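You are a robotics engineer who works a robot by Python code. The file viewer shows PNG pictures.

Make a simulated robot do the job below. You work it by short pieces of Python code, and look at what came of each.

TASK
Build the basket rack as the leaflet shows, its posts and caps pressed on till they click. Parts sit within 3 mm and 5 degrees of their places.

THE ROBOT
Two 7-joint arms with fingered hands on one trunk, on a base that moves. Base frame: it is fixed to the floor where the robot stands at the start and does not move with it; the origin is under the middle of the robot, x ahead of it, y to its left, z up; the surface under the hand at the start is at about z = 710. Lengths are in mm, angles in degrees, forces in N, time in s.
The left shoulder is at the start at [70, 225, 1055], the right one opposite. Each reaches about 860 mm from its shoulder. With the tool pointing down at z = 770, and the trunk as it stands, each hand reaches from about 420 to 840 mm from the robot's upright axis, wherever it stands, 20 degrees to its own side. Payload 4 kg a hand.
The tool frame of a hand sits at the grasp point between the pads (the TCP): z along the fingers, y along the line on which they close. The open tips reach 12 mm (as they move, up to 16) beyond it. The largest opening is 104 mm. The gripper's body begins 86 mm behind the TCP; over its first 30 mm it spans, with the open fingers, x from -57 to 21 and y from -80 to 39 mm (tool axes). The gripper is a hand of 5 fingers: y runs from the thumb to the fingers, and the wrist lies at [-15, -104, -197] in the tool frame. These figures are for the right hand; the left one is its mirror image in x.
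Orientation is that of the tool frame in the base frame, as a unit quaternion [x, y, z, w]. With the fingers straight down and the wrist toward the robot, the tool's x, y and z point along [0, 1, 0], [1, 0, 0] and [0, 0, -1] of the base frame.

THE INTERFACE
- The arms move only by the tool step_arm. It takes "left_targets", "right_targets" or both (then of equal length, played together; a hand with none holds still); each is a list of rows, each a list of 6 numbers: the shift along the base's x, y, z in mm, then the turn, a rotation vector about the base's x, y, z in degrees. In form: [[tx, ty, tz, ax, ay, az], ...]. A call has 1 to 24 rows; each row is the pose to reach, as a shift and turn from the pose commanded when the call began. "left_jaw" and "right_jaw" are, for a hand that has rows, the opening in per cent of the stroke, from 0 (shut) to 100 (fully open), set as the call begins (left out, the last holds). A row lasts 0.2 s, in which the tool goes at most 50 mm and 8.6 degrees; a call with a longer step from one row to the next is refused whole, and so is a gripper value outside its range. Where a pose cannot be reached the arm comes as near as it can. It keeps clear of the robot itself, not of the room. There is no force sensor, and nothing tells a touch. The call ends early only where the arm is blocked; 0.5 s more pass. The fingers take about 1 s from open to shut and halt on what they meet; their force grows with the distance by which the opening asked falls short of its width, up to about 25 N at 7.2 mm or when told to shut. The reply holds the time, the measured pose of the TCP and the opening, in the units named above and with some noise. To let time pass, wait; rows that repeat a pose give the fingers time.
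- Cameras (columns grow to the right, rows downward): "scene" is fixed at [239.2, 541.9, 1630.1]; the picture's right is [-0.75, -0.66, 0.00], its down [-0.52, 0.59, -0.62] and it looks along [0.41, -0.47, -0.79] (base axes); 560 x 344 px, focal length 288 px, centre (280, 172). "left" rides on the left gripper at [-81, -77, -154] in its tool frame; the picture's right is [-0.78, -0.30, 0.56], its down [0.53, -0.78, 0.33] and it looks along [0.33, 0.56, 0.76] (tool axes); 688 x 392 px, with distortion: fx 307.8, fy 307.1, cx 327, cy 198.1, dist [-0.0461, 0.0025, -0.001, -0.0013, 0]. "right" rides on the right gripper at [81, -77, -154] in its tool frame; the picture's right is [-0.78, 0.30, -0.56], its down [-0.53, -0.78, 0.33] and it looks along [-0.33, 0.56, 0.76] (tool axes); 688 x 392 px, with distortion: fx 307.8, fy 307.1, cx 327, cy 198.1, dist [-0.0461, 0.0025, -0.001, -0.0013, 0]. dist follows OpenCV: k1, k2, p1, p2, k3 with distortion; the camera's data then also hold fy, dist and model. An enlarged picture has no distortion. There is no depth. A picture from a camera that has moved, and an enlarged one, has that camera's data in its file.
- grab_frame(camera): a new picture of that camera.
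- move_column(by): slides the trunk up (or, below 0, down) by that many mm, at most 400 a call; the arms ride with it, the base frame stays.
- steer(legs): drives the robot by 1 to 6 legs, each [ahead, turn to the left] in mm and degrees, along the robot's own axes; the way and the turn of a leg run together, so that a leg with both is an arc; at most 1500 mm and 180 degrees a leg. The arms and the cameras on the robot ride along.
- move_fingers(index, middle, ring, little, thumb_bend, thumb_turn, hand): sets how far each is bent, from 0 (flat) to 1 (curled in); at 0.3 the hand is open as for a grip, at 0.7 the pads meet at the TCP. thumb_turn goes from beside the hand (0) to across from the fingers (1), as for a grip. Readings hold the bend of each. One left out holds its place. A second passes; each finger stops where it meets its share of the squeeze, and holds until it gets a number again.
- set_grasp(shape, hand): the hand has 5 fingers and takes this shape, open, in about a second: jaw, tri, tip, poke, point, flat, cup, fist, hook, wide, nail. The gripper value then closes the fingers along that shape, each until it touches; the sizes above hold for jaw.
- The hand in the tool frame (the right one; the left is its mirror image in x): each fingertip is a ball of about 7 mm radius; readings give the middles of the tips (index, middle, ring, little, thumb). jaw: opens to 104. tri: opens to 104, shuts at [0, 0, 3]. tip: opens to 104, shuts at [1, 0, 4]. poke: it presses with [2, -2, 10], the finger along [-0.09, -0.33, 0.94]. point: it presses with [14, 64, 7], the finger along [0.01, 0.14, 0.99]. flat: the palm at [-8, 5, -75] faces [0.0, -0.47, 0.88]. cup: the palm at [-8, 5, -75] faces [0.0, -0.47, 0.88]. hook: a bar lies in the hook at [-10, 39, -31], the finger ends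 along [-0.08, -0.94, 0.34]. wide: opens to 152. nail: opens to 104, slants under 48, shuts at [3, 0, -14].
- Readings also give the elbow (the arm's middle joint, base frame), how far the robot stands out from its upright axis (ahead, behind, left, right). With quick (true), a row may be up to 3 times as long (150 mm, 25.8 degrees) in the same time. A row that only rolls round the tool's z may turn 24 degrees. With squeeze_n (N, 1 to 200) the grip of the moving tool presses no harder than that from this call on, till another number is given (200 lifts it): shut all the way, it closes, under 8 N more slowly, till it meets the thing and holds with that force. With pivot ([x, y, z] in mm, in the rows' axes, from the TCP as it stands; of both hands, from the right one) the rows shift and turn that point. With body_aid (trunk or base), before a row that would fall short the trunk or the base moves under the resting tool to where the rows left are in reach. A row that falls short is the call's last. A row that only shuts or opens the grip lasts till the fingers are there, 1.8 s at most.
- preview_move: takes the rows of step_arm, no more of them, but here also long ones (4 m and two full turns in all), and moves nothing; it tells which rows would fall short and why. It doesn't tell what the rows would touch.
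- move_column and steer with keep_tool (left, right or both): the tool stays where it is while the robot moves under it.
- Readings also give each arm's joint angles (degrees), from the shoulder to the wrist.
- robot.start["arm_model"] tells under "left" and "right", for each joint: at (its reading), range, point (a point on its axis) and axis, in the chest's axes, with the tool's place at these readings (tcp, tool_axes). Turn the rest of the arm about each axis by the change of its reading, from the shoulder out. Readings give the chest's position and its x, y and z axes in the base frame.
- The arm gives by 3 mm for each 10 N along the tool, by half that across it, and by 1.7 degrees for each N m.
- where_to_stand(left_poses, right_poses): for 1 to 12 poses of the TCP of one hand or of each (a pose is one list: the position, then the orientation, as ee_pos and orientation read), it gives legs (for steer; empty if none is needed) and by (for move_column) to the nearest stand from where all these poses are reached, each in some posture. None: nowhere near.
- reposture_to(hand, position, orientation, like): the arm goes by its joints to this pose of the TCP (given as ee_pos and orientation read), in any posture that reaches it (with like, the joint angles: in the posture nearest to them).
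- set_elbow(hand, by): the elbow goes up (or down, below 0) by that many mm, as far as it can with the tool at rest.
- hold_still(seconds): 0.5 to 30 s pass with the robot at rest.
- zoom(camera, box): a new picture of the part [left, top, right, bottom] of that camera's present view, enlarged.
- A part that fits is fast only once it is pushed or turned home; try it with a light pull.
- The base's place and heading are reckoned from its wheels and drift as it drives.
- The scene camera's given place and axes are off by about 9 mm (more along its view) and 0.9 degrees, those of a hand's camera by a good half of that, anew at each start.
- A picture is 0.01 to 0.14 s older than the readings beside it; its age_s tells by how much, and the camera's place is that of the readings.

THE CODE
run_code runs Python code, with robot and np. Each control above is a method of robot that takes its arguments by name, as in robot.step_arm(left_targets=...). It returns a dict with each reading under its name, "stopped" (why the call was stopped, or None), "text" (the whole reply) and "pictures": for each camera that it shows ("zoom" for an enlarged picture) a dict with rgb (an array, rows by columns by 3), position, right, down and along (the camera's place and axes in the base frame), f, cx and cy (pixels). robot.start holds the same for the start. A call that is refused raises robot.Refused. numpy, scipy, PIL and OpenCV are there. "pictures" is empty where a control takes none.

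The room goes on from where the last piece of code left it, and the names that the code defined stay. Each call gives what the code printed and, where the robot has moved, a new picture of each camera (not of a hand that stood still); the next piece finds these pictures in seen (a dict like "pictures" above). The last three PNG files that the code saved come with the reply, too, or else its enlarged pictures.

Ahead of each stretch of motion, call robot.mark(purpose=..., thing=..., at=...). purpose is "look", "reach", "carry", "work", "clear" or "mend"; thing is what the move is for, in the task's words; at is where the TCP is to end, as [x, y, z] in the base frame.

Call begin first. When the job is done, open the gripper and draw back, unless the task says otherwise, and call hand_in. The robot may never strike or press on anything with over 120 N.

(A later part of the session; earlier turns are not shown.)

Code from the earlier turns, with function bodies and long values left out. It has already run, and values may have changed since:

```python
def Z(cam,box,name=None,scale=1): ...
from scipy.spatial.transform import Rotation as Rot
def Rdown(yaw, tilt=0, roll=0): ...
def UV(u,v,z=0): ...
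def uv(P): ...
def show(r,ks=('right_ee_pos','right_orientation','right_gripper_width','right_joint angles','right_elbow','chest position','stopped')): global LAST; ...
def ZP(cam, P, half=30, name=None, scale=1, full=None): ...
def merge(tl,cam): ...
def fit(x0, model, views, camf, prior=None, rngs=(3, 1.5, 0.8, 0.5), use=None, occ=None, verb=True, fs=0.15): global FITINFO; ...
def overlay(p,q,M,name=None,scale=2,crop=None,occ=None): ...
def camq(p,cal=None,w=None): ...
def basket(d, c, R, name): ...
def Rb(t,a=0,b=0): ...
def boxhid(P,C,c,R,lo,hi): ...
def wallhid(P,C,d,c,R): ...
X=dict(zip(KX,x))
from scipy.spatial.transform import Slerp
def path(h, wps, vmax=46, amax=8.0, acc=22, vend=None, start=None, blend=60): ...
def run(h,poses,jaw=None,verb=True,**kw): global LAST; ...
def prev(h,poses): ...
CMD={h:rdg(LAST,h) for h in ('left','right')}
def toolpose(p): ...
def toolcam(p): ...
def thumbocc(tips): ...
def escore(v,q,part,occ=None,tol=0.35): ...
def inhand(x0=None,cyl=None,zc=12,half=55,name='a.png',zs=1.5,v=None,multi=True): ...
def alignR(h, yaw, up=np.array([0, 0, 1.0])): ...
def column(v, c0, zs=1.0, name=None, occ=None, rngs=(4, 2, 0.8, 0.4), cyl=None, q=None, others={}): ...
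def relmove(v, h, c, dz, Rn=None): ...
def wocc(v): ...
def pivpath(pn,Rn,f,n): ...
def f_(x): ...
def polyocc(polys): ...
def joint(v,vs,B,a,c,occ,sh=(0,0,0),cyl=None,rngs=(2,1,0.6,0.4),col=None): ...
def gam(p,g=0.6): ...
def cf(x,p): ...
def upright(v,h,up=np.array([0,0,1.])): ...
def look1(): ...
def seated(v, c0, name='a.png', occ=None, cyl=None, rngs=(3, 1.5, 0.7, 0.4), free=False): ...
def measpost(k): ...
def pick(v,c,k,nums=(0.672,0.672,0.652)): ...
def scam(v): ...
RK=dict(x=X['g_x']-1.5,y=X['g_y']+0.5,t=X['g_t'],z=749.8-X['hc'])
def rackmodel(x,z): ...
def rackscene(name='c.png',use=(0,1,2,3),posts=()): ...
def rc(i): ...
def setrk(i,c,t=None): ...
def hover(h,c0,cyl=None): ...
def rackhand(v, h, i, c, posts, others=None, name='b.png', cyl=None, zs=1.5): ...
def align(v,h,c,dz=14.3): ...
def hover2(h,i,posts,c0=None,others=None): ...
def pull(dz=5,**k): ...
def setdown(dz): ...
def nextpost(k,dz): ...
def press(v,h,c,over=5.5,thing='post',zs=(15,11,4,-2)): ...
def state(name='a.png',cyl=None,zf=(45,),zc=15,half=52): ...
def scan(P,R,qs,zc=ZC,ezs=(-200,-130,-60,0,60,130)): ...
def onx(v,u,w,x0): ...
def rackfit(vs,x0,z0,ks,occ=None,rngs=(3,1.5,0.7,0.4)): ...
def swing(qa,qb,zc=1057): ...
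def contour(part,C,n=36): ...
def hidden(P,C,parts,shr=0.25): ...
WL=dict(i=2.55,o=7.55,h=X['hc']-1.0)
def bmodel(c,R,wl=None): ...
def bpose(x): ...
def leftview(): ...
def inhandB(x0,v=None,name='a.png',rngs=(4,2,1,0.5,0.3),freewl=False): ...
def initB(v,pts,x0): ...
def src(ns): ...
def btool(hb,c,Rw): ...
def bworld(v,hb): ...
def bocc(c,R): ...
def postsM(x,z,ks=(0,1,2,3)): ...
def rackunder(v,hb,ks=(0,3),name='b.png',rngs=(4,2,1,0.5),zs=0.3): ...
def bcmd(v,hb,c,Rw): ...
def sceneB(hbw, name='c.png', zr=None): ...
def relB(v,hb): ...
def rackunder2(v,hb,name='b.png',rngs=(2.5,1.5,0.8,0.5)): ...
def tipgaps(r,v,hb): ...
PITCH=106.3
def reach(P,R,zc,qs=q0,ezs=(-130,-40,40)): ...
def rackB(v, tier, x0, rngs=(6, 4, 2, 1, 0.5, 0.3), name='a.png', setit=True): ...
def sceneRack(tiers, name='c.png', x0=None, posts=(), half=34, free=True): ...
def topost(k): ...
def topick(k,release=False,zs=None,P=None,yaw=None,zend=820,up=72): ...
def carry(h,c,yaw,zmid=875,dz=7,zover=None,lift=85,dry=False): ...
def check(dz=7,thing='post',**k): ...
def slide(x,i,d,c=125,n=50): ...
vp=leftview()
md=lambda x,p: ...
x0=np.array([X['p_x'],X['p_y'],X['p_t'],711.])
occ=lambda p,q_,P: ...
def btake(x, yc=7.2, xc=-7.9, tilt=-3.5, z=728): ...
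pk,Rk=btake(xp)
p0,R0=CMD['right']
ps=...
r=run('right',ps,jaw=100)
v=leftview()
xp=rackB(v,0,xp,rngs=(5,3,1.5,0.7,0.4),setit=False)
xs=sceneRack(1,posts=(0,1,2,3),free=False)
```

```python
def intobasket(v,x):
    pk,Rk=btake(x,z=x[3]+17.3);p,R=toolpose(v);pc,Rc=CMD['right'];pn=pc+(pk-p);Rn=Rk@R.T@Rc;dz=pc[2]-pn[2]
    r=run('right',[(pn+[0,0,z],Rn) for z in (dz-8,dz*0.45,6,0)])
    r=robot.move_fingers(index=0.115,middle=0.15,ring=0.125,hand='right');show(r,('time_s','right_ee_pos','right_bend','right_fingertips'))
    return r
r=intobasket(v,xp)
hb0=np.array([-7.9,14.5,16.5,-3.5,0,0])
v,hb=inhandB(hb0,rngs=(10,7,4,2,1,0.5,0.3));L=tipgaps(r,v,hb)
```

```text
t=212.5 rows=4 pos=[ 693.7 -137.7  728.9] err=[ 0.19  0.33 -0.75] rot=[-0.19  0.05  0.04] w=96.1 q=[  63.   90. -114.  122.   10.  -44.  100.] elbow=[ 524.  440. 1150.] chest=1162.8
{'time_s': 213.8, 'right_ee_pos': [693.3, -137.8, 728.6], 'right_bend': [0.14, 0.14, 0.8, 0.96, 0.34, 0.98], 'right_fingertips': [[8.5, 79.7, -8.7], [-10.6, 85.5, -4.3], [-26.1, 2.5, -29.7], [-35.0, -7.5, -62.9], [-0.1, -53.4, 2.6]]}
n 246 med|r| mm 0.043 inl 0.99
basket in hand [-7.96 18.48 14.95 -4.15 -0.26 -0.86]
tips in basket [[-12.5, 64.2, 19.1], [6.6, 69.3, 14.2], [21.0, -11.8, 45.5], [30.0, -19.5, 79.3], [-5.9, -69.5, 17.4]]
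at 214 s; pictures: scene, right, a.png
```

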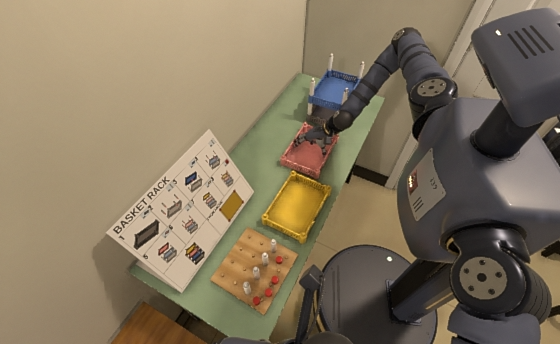

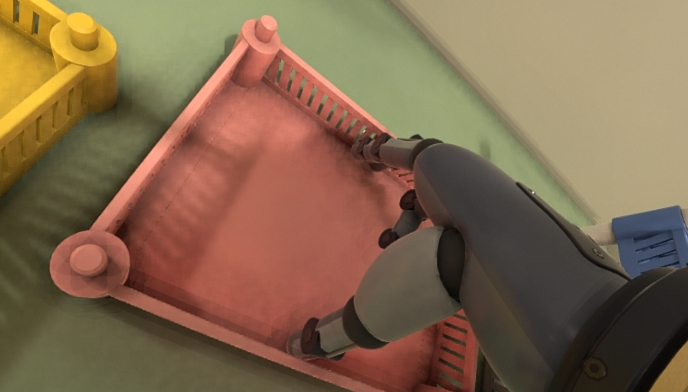

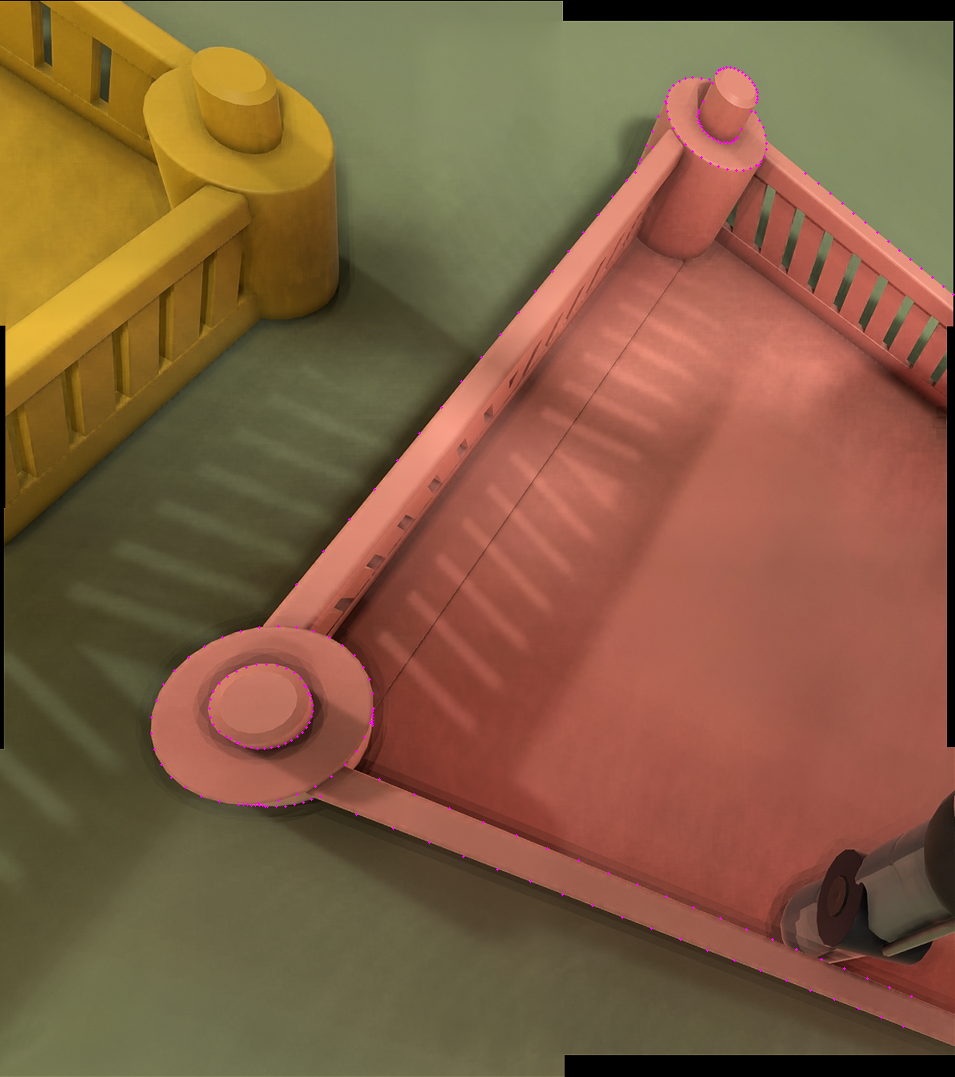

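```python
r=robot.move_fingers(index=0.09,ring=0.105,hand='right');show(r,('time_s','right_ee_pos','right_bend','right_fingertips'))
v,hb=inhandB(hb,rngs=(6,4,2,1,0.5,0.3),name=None);L=tipgaps(r,v,hb)
```

```text
{'time_s': 215.1, 'right_ee_pos': [693.6, -137.8, 728.7], 'right_bend': [0.09, 0.15, 0.54, 0.96, 0.34, 0.98], 'right_fingertips': [[9.4, 84.5, -12.4], [-10.7, 84.5, -2.1], [-27.0, 33.6, -9.9], [-35.0, -7.5, -62.9], [-0.4, -51.0, 3.7]]}
n 246 med|r| mm 0.043 inl 1.0
basket in hand [-7.6  20.87 14.17 -4.67 -0.25 -0.77]
tips in basket [[-13.1, 67.0, 21.3], [6.9, 65.8, 10.9], [22.6, 15.5, 22.8], [30.3, -21.2, 78.9], [-5.2, -69.5, 16.2]]
at 215 s; pictures: scene, right, 862_zoom.png, 863_zoom.png, 864_zoom.png
```

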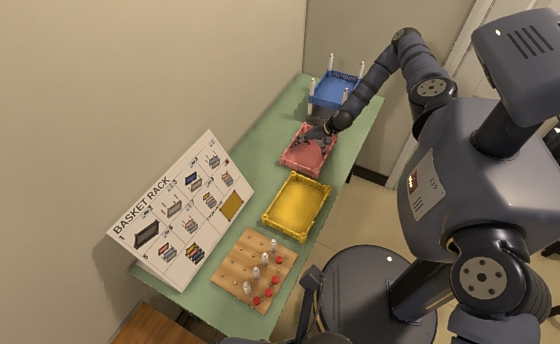

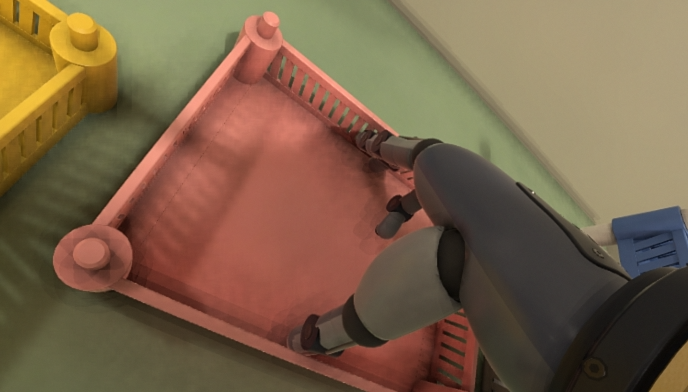

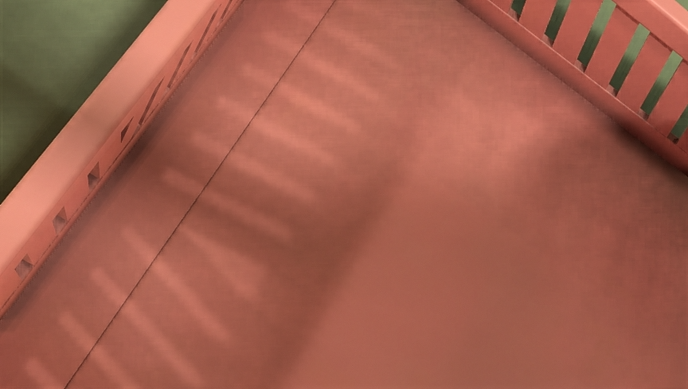

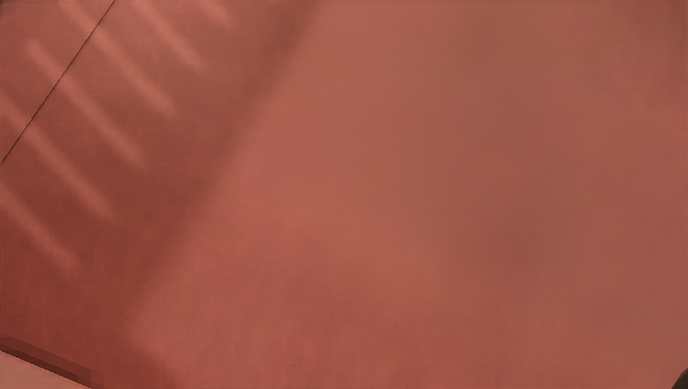

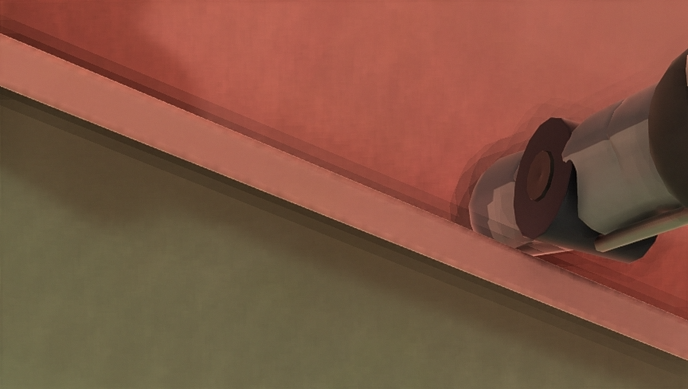

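```python
r=robot.move_fingers(middle=0.13,ring=0.105,hand='right');show(r,('time_s','right_bend','right_fingertips'))
if r['right_bend'][2]>0.13:
    r=robot.hold_still(seconds=float(np.clip((r['right_bend'][2]-0.105)/0.2,0.5,1.5)));show(r,('time_s','right_bend','right_fingertips'))
v,hb=inhandB(hb,rngs=(6,4,2,1,0.5,0.3),name=None);L=tipgaps(r,v,hb)
p=ZP('scene',[720,-140,740],22,'c.png',1.5)
```

```text
{'time_s': 216.4, 'right_bend': [0.08, 0.12, 0.3, 0.96, 0.34, 0.98], 'right_fingertips': [[7.7, 87.2, -15.3], [-12.2, 90.5, -4.7], [-29.1, 61.7, -7.9], [-35.0, -7.5, -62.9], [-0.1, -47.8, 4.4]]}
{'time_s': 217.4, 'right_bend': [0.1, 0.14, 0.21, 0.96, 0.32, 0.98], 'right_fingertips': [[7.9, 83.5, -11.7], [-12.0, 85.9, -2.9], [-29.9, 72.8, -8.2], [-35.0, -7.5, -62.9], [-0.3, -51.5, 2.9]]}
n 248 med|r| mm 0.054 inl 0.99
basket in hand [-7.91 18.6  15.29 -3.18 -0.23 -0.81]
tips in basket [[-11.9, 67.7, 23.3], [8.0, 69.3, 14.3], [25.8, 56.3, 20.3], [30.0, -20.9, 79.3], [-5.6, -68.0, 16.2]]
at 217 s; pictures: scene, c.png
```

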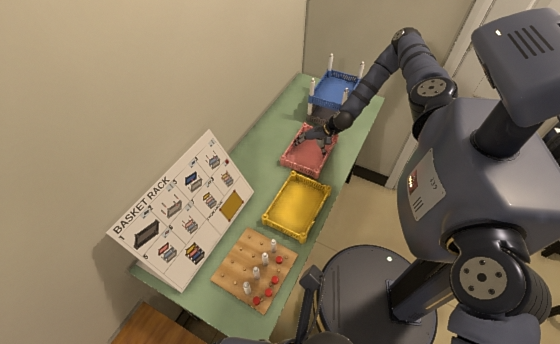

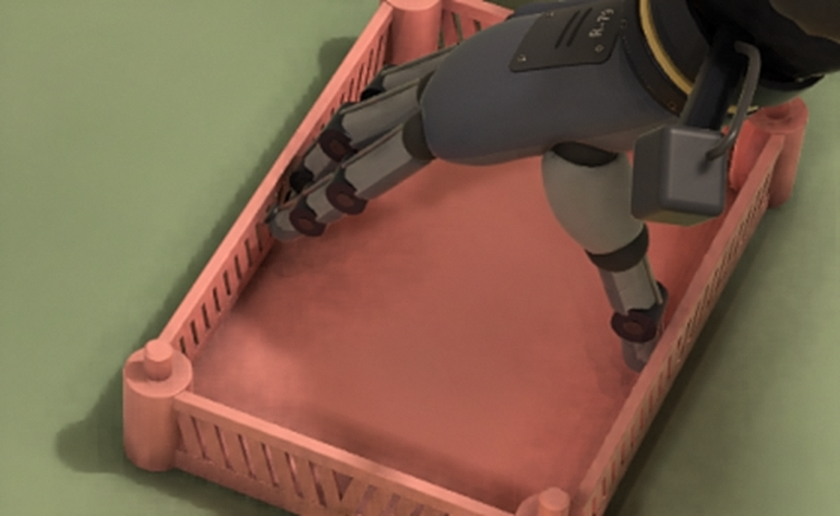

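```python
p0,R0=CMD['right']
robot.mark(purpose='carry',thing='pink basket',at=(p0+[0,0,20]).round().tolist())
r=run('right',[(p0+[0,0,z],R0) for z in (5,13,20)]);show(r,('right_ee_pos','right_bend','right_fingertips'))
v,hb=inhandB(hb,rngs=(8,6,4,2,1,0.5,0.3),name=None);L=tipgaps(r,v,hb)
```

```text
t=218.5 rows=3 pos=[ 693.1 -138.6  749.9] err=[-0.41 -0.57  0.25] rot=[-0.04  0.23  0.19] w=122.9 q=[  64.   93. -112.  125.   14.  -45.   95.] elbow=[ 528.  432. 1155.] chest=1162.8
{'right_ee_pos': [693.1, -138.6, 749.9], 'right_bend': [0.1, 0.14, 0.1, 0.96, 0.33, 0.98], 'right_fingertips': [[9.6, 84.2, -12.2], [-12.6, 87.7, -6.2], [-31.2, 85.4, -14.0], [-35.0, -7.5, -62.9], [0.0, -51.6, 3.6]]}
n 125 med|r| mm 0.093 inl 0.89
basket in hand [-9.21 17.33 14.83 -0.15  1.52 -1.75]
tips in basket [[-14.5, 68.6, 26.4], [7.9, 71.4, 21.0], [26.2, 68.6, 29.3], [25.9, -24.3, 78.5], [-8.7, -67.5, 11.2]]
at 218 s; pictures: scene, right, 885_zoom.png, 886_zoom.png, 887_zoom.png
```

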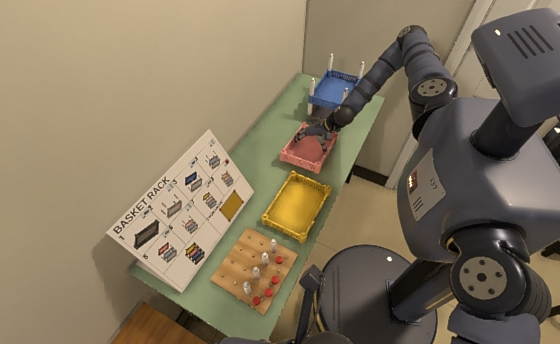

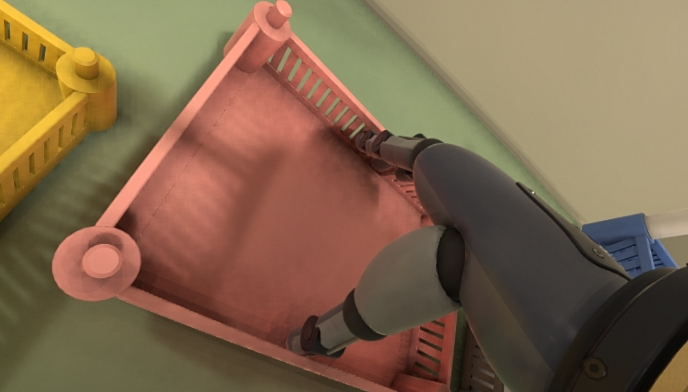

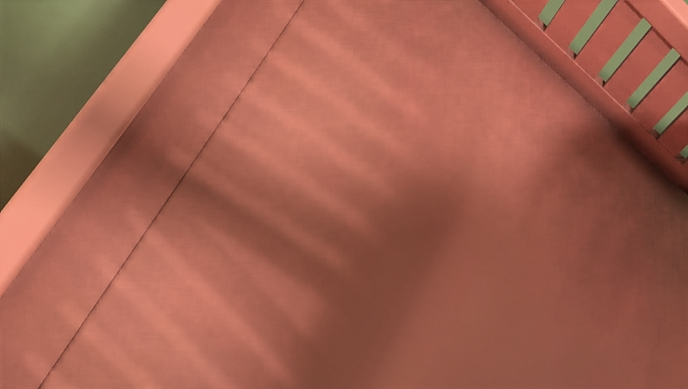

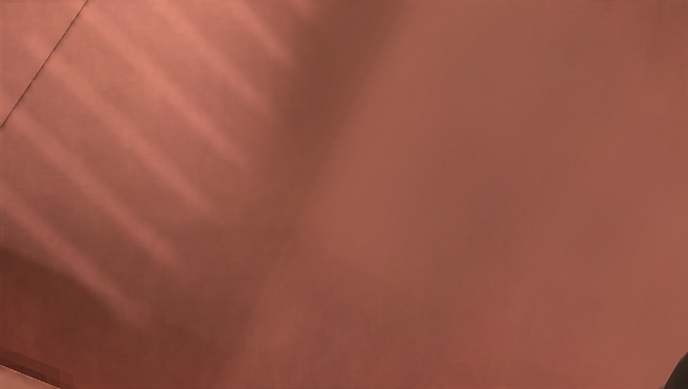

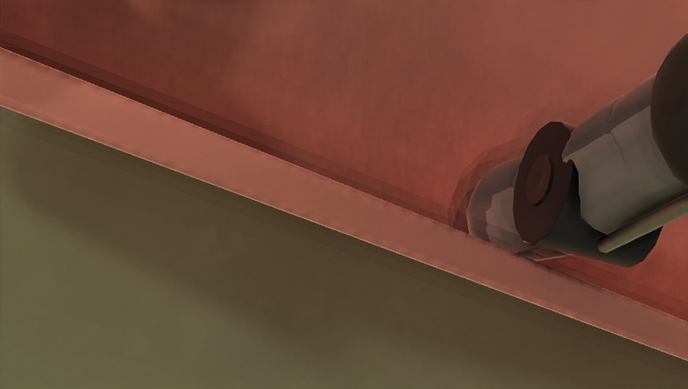

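```python
f=seen['right'];f['cam']='right'
zt=X['hc']+X['hg']
x_=initB(f,{(0,zt):(100,260),(3,zt):(282,9),(0,X['hc']):(96,263),(3,X['hc']):(272,22)},[-7.9,19,15,-3.2,2,-0.8]);print(x_)
v,hb=inhandB(x_,v=v,rngs=(6,4,2,1,0.5,0.3));L=tipgaps(r,v,hb)
p=ZP('scene',[700,-140,750],30,'c.png',1.5)
```

```text
[-4.46 18.62 14.28 -2.75  6.72 -1.95]
n 260 med|r| mm 0.075 inl 0.93
basket in hand [-3.92 18.98 14.68 -2.46  7.98 -2.16]
tips in basket [[-11.5, 67.9, 22.4], [11.4, 70.4, 19.5], [28.7, 67.8, 29.9], [21.9, -22.9, 82.5], [-5.3, -68.7, 13.6]]
at 218 s; pictures: a.png, c.png
```

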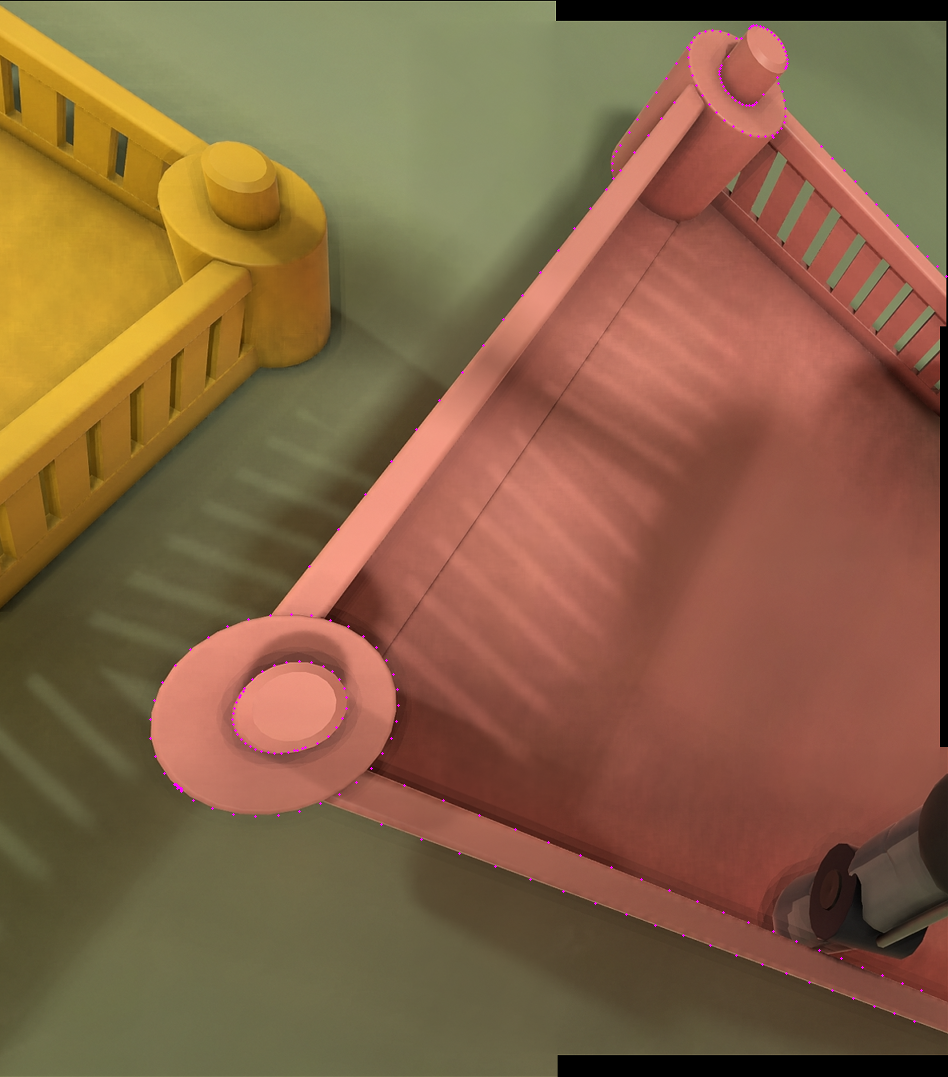

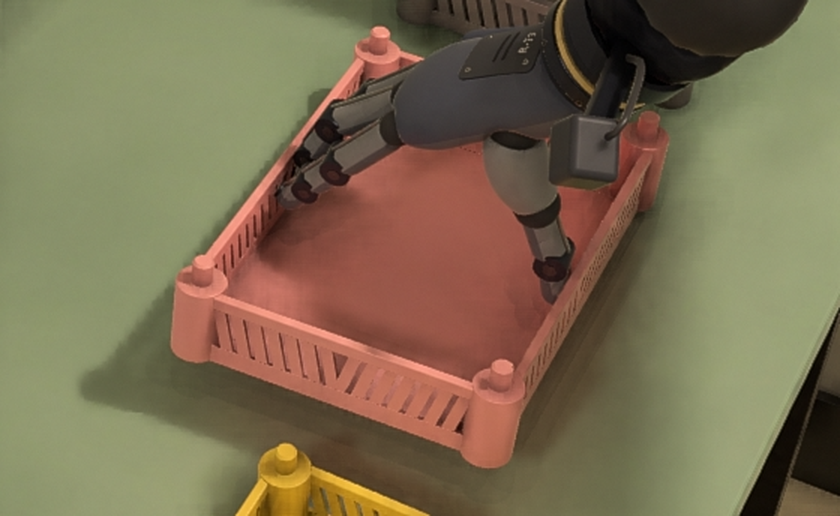

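```python
p0,R0=CMD['right']
robot.mark(purpose='mend',thing='pink basket',at=(p0+[0,0,-21]).round().tolist())
r=run('right',[(p0+[0,0,z],R0) for z in (-7,-15,-21)]);show(r,('right_ee_pos','right_bend','right_fingertips'))
v,hb=inhandB([-7.9,18.6,14.5,-3.4,-0.2,-1.8],rngs=(8,6,4,2,1,0.5,0.3),name=None);L=tipgaps(r,v,hb)
p0,R0=CMD['right']
robot.mark(purpose='carry',thing='pink basket',at=(p0+[0,0,25]).round().tolist())
r=run('right',[(p0+[0,0,z],R0) for z in (5,15,25)]);show(r,('right_ee_pos','right_bend','right_fingertips'))
v,hb=inhandB(hb,rngs=(8,6,4,2,1,0.5,0.3));L=tipgaps(r,v,hb)
```

```text
t=219.6 rows=3 pos=[ 693.7 -138.6  729. ] err=[ 0.19 -0.57  0.35] rot=[ 0.02 -0.25  0.19] w=122.8 q=[  62.   90. -114.  122.    9.  -44.  100.] elbow=[ 526.  441. 1147.] chest=1162.8
{'right_ee_pos': [693.7, -138.6, 729.0], 'right_bend': [0.1, 0.13, 0.1, 0.96, 0.33, 0.99], 'right_fingertips': [[11.1, 85.2, -12.6], [-12.1, 87.9, -4.2], [-31.3, 87.4, -13.4], [-35.0, -7.5, -62.9], [0.5, -51.2, 4.9]]}
n 249 med|r| mm 0.048 inl 0.99
basket in hand [-5.44 20.15 16.35 -3.02 -0.3  -2.52]
tips in basket [[-10.5, 68.2, 25.5], [12.7, 69.4, 16.8], [31.9, 68.6, 26.0], [31.8, -23.7, 80.4], [-6.0, -69.2, 15.1]]
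t=220.5 rows=3 pos=[ 693.6 -138.5  754.7] err=[ 0.09 -0.47  1.05] rot=[-0.11  0.14  0.19] w=122.8 q=[  63.   94. -111.  126.   14.  -45.   94.] elbow=[ 531.  429. 1159.] chest=1162.8
{'right_ee_pos': [693.6, -138.5, 754.7], 'right_bend': [0.1, 0.13, 0.1, 0.96, 0.33, 0.99], 'right_fingertips': [[11.1, 85.2, -12.6], [-11.1, 88.8, -3.9], [-31.3, 87.4, -13.4], [-35.0, -7.5, -62.9], [0.5, -51.2, 4.9]]}
n 248 med|r| mm 0.053 inl 1.0
basket in hand [-4.69 20.1  16.65 -2.97  1.5  -2.61]
tips in basket [[-10.5, 68.3, 25.5], [12.0, 70.4, 17.2], [31.9, 68.6, 27.3], [29.9, -23.7, 81.7], [-5.8, -69.2, 15.3]]
at 221 s; pictures: scene, right, a.png
```

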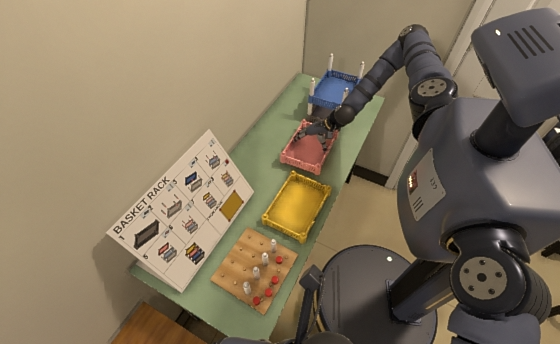

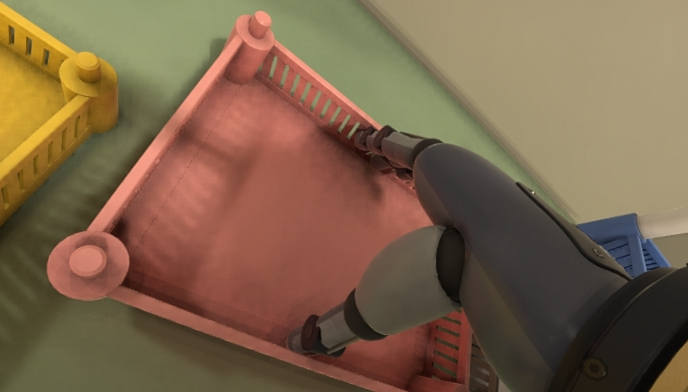

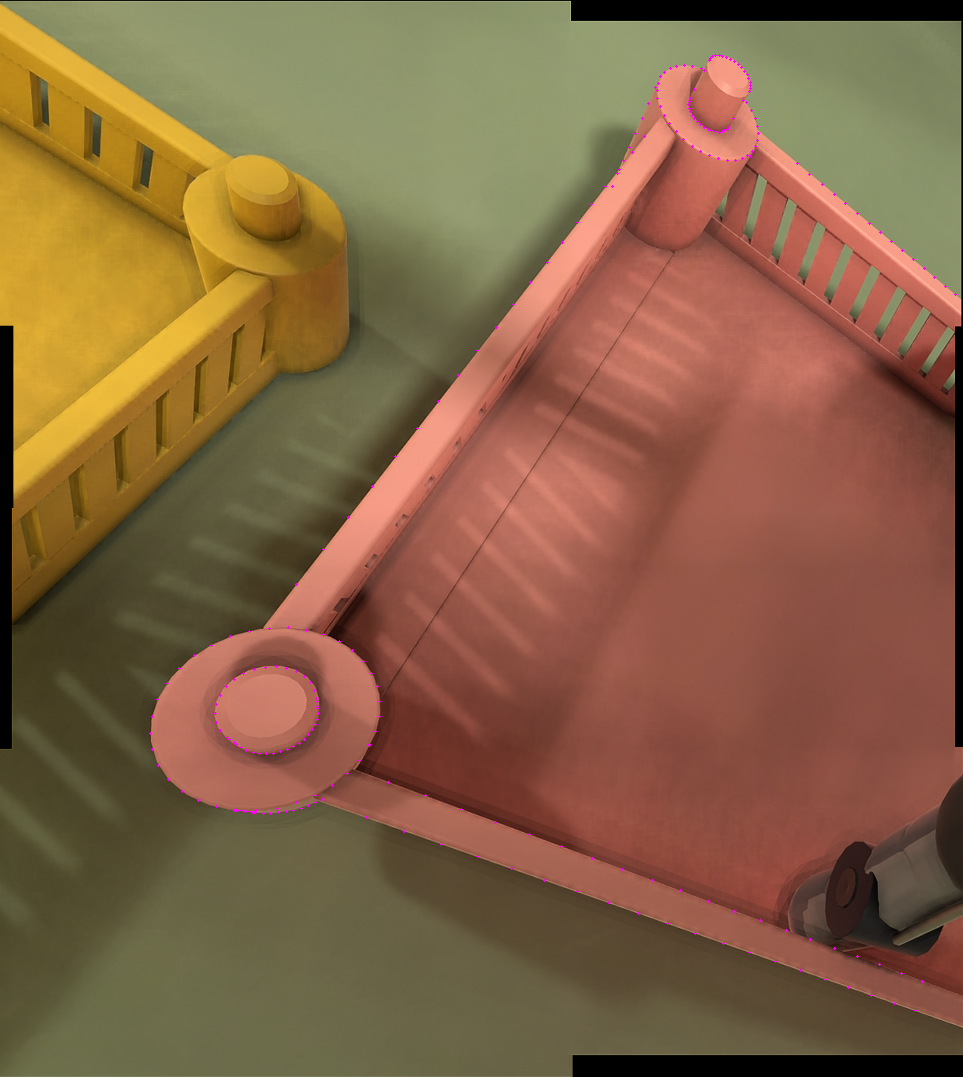

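```python
print(RK)
def bcarry(hb,name,zc_extra=14,dry=False):
    Rw=Rb(RK['t']);cB=np.array([RK['x'],RK['y'],RK['z']+PITCH])
    pt,Rt=btool(hb,cB+Rw@[28,14,34],Rw);p0,R0=CMD['right'];zs=pt[2]+zc_extra
    u0,v0=uv(p0)[:2];ut,vt=uv(pt)[:2]
    u1=max(u0+10,min(ut-300,335))
    ps=path('right',[(UV(u1,v0+(vt-v0)*0.6,zs+8),None,45),(pt+[0,0,zc_extra]-60*UV(1,0,0),Rt),(pt,Rt)],vmax=42,acc=14)
    print([uv(p_).round().tolist() for p_,R_ in ps])
    return ps
ps=bcarry(hb,'pink');prev('right',ps)
```

```text
{'x': np.float64(804.8776925528231), 'y': np.float64(-421.20025028156414), 't': np.float64(16.213154245773403), 'z': 816.8}
[[310.0, 637.0, 767.0], [312.0, 640.0, 794.0], [316.0, 643.0, 835.0], [320.0, 646.0, 875.0], [325.0, 649.0, 916.0], [329.0, 652.0, 956.0], [349.0, 656.0, 990.0], [389.0, 659.0, 995.0], [430.0, 661.0, 993.0], [471.0, 663.0, 992.0], [511.0, 665.0, 991.0], [552.0, 667.0, 988.0], [593.0, 668.0, 983.0], [619.0, 668.0, 978.0], [633.0, 668.0, 975.0]]
every row is in reach
right fingertips at the last pose, as now bent (base frame): [[887.0, -413.0, 983.0], [894.0, -434.0, 974.0], [899.0, -453.0, 984.0], [810.0, -478.0, 1038.0], [757.0, -456.0, 973.0]]
at 221 s; pictures: scene
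```

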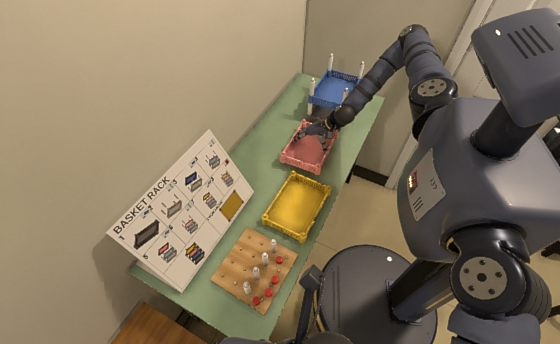

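```python
robot.mark(purpose='carry',thing='pink basket',at=ps[-1][0].round().tolist())
r=run('right',ps);show(r,('right_ee_pos','right_bend','right_fingertips'))
def inhandB2(hb,v=None,name='a.png',dr=(0,4,-4,8,-8)):
    v=v or leftview();q=toolcam(v);best=[]
    for d in dr:
        x0=np.array(hb,float)+[d*0.42,0,0,0,d,0]
        for rg in (6,4,2,1,0.5):
            c,R=bpose(x0);occ=lambda p,q_,P:wallhid(P,q_['position'],X,c,R)&(((P-c)@R)[:,2]<X['hc']-3)
            md=lambda x,p:bmodel(*bpose(x))
            try: x0=fit(x0,md,[v],lambda x,p:q,None,rngs=(rg,),occ=occ,verb=False)
            except ValueError: break
        s=np.mean([escore(v,q,b,occ) for b in md(x0,v).values()]);best.append((s,x0))
        if s>0.7: break
    best.sort(key=lambda b:-b[0]);print('score',round(best[0][0],2))
    return inhandB(best[0][1],v=v,name=name,rngs=(0.5,0.3))
v=leftview()
v,hb=inhandB2(hb,v=v,name=None);L=tipgaps(r,v,hb)
xx=rackunder(v,hb,ks=(0,3))
```

```text
t=224.0 rows=15 pos=[ 807.7 -444.3  975.7] err=[ 1.46 -0.62  1.08] rot=[0.12 0.04 0.04] w=123.3 q=[ 86. 121. -86.  86.  99. -57. -15.] elbow=[ 552.  279. 1174.] chest=1161.4
{'right_ee_pos': [807.7, -444.3, 975.7], 'right_bend': [0.1, 0.13, 0.1, 0.96, 0.33, 0.99], 'right_fingertips': [[11.1, 85.2, -12.6], [-11.1, 88.8, -3.9], [-31.3, 87.4, -13.4], [-35.0, -7.5, -62.9], [0.5, -51.2, 4.9]]}
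score 0.92
n 240 med|r| mm 0.059 inl 1.0
basket in hand [-2.76 19.96 16.77 -2.72  6.62 -2.9 ]
tips in basket [[-10.7, 68.3, 24.9], [12.5, 70.4, 18.7], [31.4, 68.5, 30.5], [24.4, -23.9, 84.3], [-5.4, -69.2, 14.8]]
n 241 med|r| mm 0.082 inl 0.93
rack [ 807.51 -421.07   16.24  816.72]
at 224 s; pictures: scene, right, b.png
```

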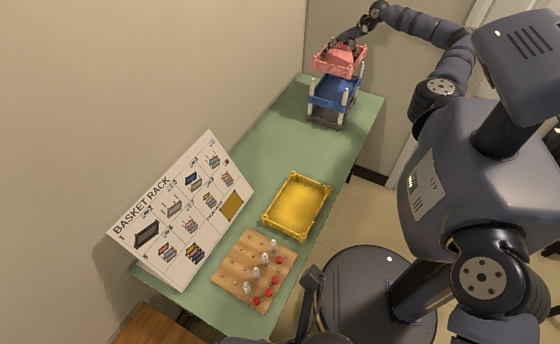

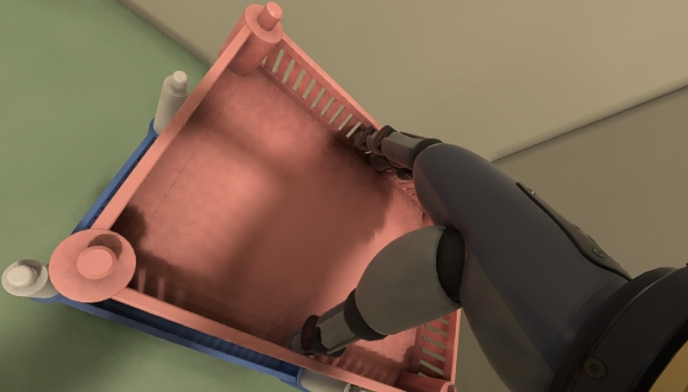

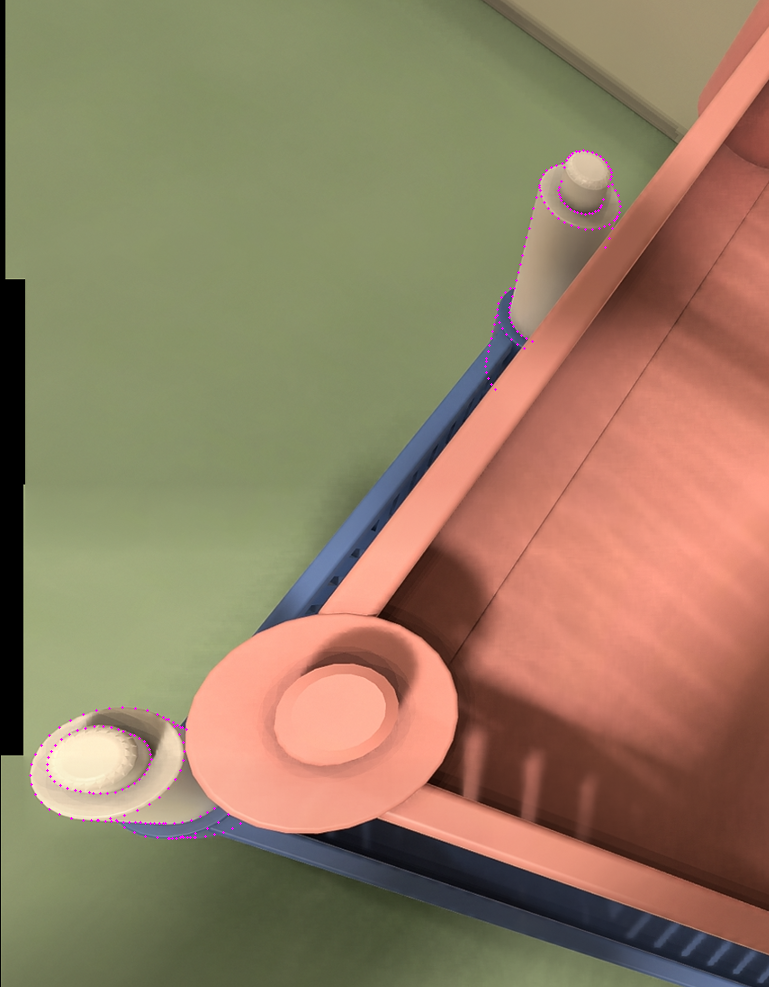

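```python
RK.update(x=xx[0],y=xx[1],t=xx[2],z=xx[3]);relB(v,hb)
creep=np.array([0.55,-0.04,0.03,0.07,1.45,-0.08])
hba=hb+creep*1.1
Rw=Rb(RK['t']);cB=np.array([RK['x'],RK['y'],RK['z']+PITCH])
pn,Rn=bcmd(v,hba,cB+[0,0,17],Rw)
p0,R0=CMD['right']
SL=Slerp([0,1],Rot.from_matrix([R0,Rn]))
ps=[(p0+(pn-p0)*[a,a,b],SL(c_).as_matrix()) for a,b,c_ in ((0.3,0.1,0.45),(0.8,0.45,0.9),(1,1,1))]
robot.mark(purpose='carry',thing='pink basket',at=pn.round().tolist())
r=run('right',ps);show(r,('right_ee_pos','right_bend','right_fingertips'))
v,hb=inhandB2(hba,name=None);relB(v,hb);xx=rackunder2(v,hb);RK0=dict(RK);RK.update(x=xx[0],y=xx[1],t=xx[2],z=xx[3]);relB(v,hb);xs=sceneB(bworld(v,hb))
```

```text
hand: basket rel [25.81 12.42 33.29] [-0.31  5.05  0.31]
  corner 0 [26.65 11.86 43.23]
  corner 1 [25.81 12.99 24.11]
  corner 2 [24.97 12.99 23.35]
  corner 3 [25.82 11.86 42.47]
t=225.2 rows=3 pos=[ 787.1 -421.6  957.8] err=[ 0.5  -0.69  0.06] rot=[-0.1  -0.25  0.07] w=123.3 q=[ 82. 126. -88. 100.  87. -50.  -2.] elbow=[ 548.  250. 1185.] chest=1161.4
{'right_ee_pos': [787.1, -421.6, 957.8], 'right_bend': [0.1, 0.13, 0.1, 0.96, 0.33, 0.99], 'right_fingertips': [[11.1, 85.2, -12.6], [-11.1, 88.8, -3.9], [-31.3, 87.4, -13.4], [-35.0, -7.5, -62.9], [0.5, -51.2, 4.9]]}
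score 0.91
n 240 med|r| mm 0.059 inl 0.99
basket in hand [-2.03 20.01 17.19 -2.74  8.17 -2.97]
hand: basket rel [-2.65 -1.11 17.14] [ 0.41  0.05 -0.12]
  corner 0 [-2.81 -0.88 16.71]
  corner 1 [-2.81 -1.34 16.51]
  corner 2 [-2.5  -1.34 17.56]
  corner 3 [-2.5  -0.88 17.76]
Traceback (most recent call last):
  File "code153", line 11, in <module>
    v,hb=inhandB2(hba,name=None);relB(v,hb);xx=rackunder2(v,hb);RK0=dict(RK);RK.update(x=xx[0],y=xx[1],t=xx[2],z=xx[3]);relB(v,hb);xs=sceneB(bworld(v,hb))
                                               ~~~~~~~~~~^^^^^^
  File "code107", line 7, in rackunder2
    xx=fit(np.r_[RK['x'],RK['y'],RK['t'],z0],md,[v],lambda x,p:camq(p),lambda x:np.r_[(x[3]-z0)*1.5,(x[2]-t0)*0.5],rngs=rngs,occ=oc)
ValueError: need at least one array to concatenate
at 225 s; pictures: scene, right, 928_zoom.png, 929_zoom.png, 930_zoom.png
```

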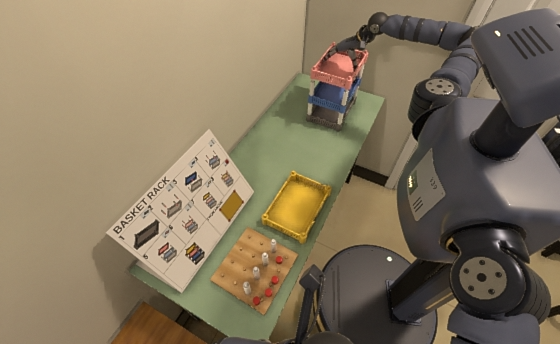

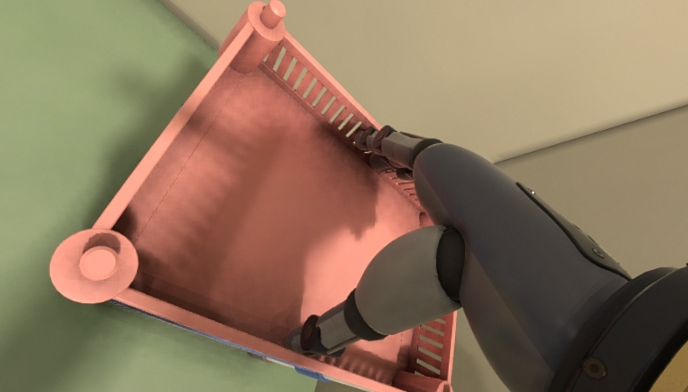

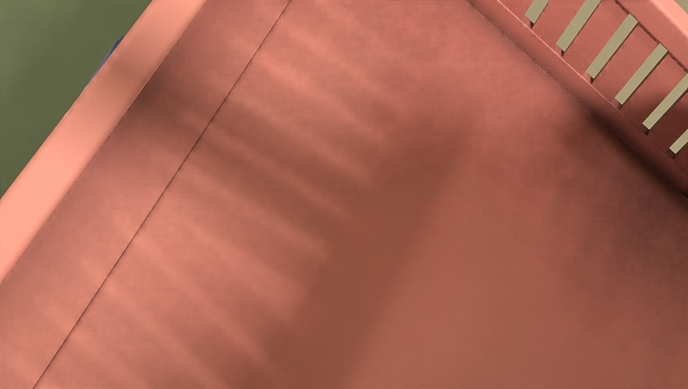

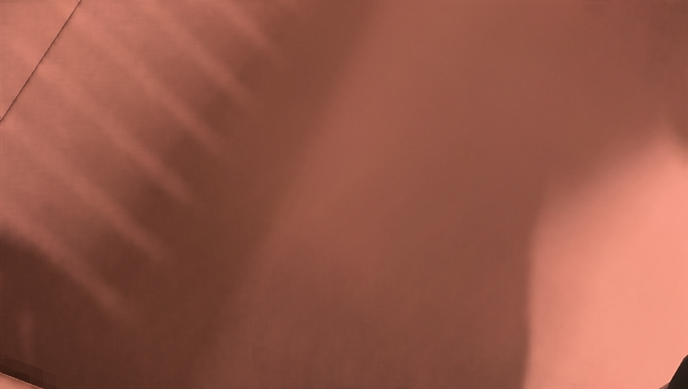

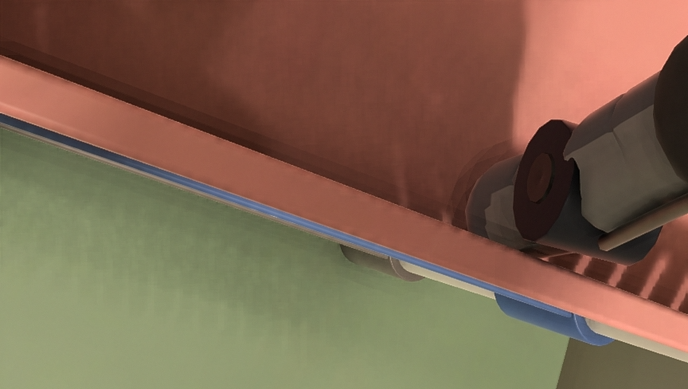

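```python
def rackunder3(hb,tiers,name='b.png',rngs=(4,2.5,1.5,0.8,0.5)):
    v=merge([Z('right',[a,b,a+150,b+85]) for a,b in ((40,240),(100,290),(200,307),(290,307),(100,110),(140,50))],'right');v['thr']=3
    c,R=bworld(v,hb);z0=RK['z'];t0=RK['t'];L,W=X['L']/2,X['W']/2
    parts=list(basket(X,c,R,'b').values())
    oc=lambda p,q,P:boxhid(P,q['position'],c,R,[-L-7.9,-W-8.1,0],[L+7.9,W+8.1,38.2])|hidden(P,q['position'],parts)
    def md(x,p):
        M={}
        for t in range(tiers):
            M.update({k+(t,):b for k,b in postsM(x,x[3]-t*106.0,(0,1,3)).items()})
        Rw=Rb(x[2]);f=lambda *a:np.array([x[0],x[1],x[3]])+Rw@np.array(a)
        M['near']=('l',[(f(-L+25,-W-WL['o'],WL['h']),f(L-25,-W-WL['o'],WL['h']),25)])
        return M
    xx=fit(np.r_[RK['x'],RK['y'],RK['t'],z0],md,[v],lambda x,p:camq(p),lambda x:np.r_[(x[3]-z0)*2,(x[2]-t0)*3],rngs=rngs,occ=oc)
    if name: overlay(v,camq(v),md(xx,v),name,0.9,100,oc)
    print('rack',xx);return v,xx
v3,xx=rackunder3(hb,2);RK0=dict(RK);RK.update(x=xx[0],y=xx[1],t=xx[2],z=xx[3]);relB(v3,hb);xs=sceneB(bworld(v3,hb))
```

```text
n 82 med|r| mm 0.122 inl 0.84
rack [ 806.67 -419.73   16.24  816.72]
hand: basket rel [-1.13 -0.67 17.14] [ 0.41  0.05 -0.12]
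  corner 0 [-1.28 -0.44 16.71]
  corner 1 [-1.28 -0.9  16.51]
  corner 2 [-0.97 -0.91 17.57]
  corner 3 [-0.97 -0.45 17.77]
n 620 med|r| mm 0.2 inl 0.71
scene: rack [ 804.03 -422.59   16.19] basket rel [-1.28 -0.86 15.94] [ 0.53  0.34 -0.07]
at 225 s; pictures: b.png, c.png
```

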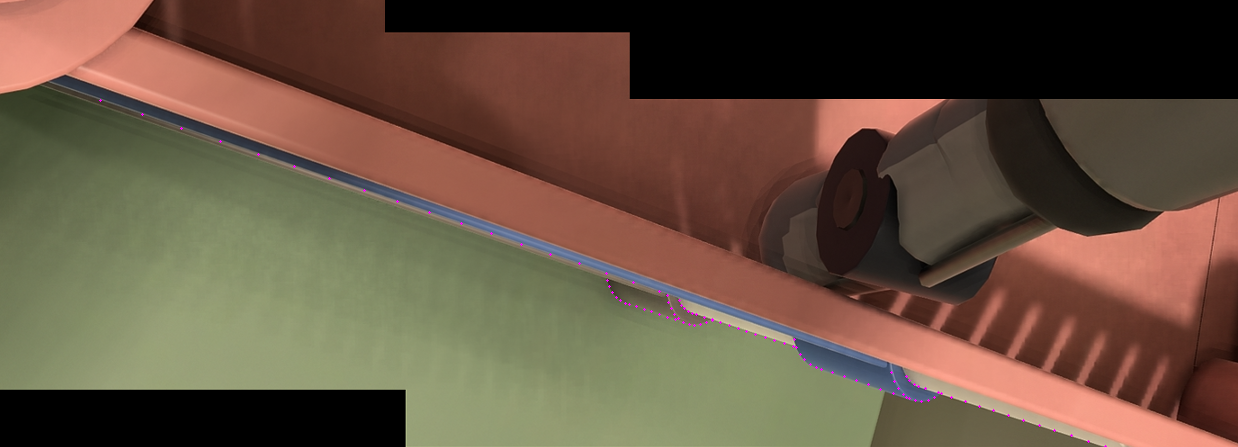

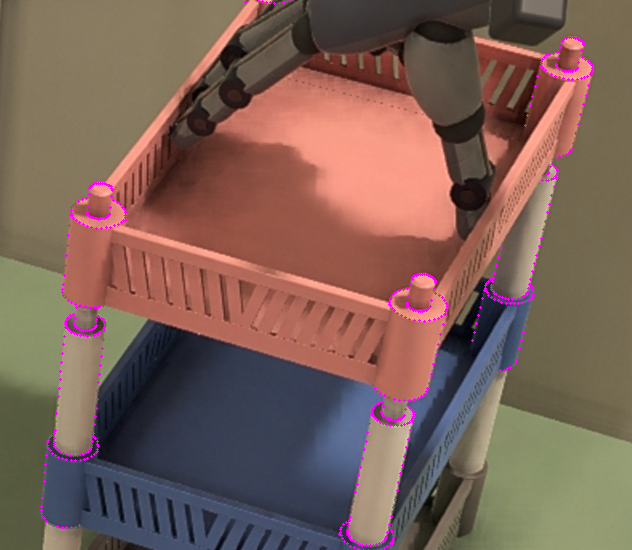

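```python
hba=hb+creep*0.65+np.array([0,0,0,0,0.1,0])
Rw=Rb(RK['t']);cB=np.array([RK['x'],RK['y'],RK['z']+PITCH])
pn,Rn=bcmd(v3,hba,cB+Rw@[0.55,0.2,0],Rw)
p0,R0=CMD['right'];dz=p0[2]-pn[2];print(pn-p0)
ps=[(pn+[0,0,z],Rn) for z in (dz-2,dz-6,dz-11,2,-1)]
robot.mark(purpose='carry',thing='pink basket',at=pn.round().tolist())
r=run('right',ps);show(r,('right_ee_pos','right_bend','right_fingertips'))
v,hb=inhandB2(hba,name=None);v3,xx=rackunder3(hb,2);RK.update(x=xx[0],y=xx[1],t=xx[2],z=xx[3]);relB(v3,hb);xs=sceneB(bworld(v3,hb));L=tipgaps(r,v,hb)
```

```text
[  1.44  -1.38 -17.04]
t=226.4 rows=5 pos=[ 787.9 -423.6  943.8] err=[-0.14 -1.31  4.11] rot=[ 0.23 -0.09 -0.04] w=123.3 q=[ 84. 125. -92.  99.  84. -48.  -1.] elbow=[ 546.  256. 1182.] chest=1166.1
{'right_ee_pos': [787.9, -423.6, 943.8], 'right_bend': [0.1, 0.13, 0.1, 0.96, 0.33, 0.99], 'right_fingertips': [[10.6, 86.2, -13.1], [-11.4, 88.9, -4.4], [-31.3, 87.4, -13.4], [-35.0, -7.5, -62.9], [0.5, -51.2, 4.9]]}
score 0.91
n 264 med|r| mm 0.056 inl 0.99
basket in hand [-1.77 19.91 16.98 -2.46  9.   -3.14]
n 213 med|r| mm 0.097 inl 0.9
rack [ 806.55 -421.29   16.28  817.11]
hand: basket rel [0.51 0.01 1.45] [-0.21 -0.18  0.01]
  corner 0 [0.52 0.   1.38]
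  corner 1 [0.52 0.03 2.05]
  corner 2 [0.5  0.03 1.52]
  corner 3 [0.5  0.   0.84]
n 550 med|r| mm 0.166 inl 0.73
scene: rack [ 803.77 -422.43   16.24] basket rel [0.48 0.24 0.25] [ 0.03  0.   -0.  ]
tips in basket [[-10.1, 69.2, 25.6], [13.1, 70.4, 20.4], [31.3, 68.3, 32.5], [21.7, -24.2, 85.5], [-5.3, -69.2, 14.7]]
at 226 s; pictures: scene, right, b.png, c.png
```

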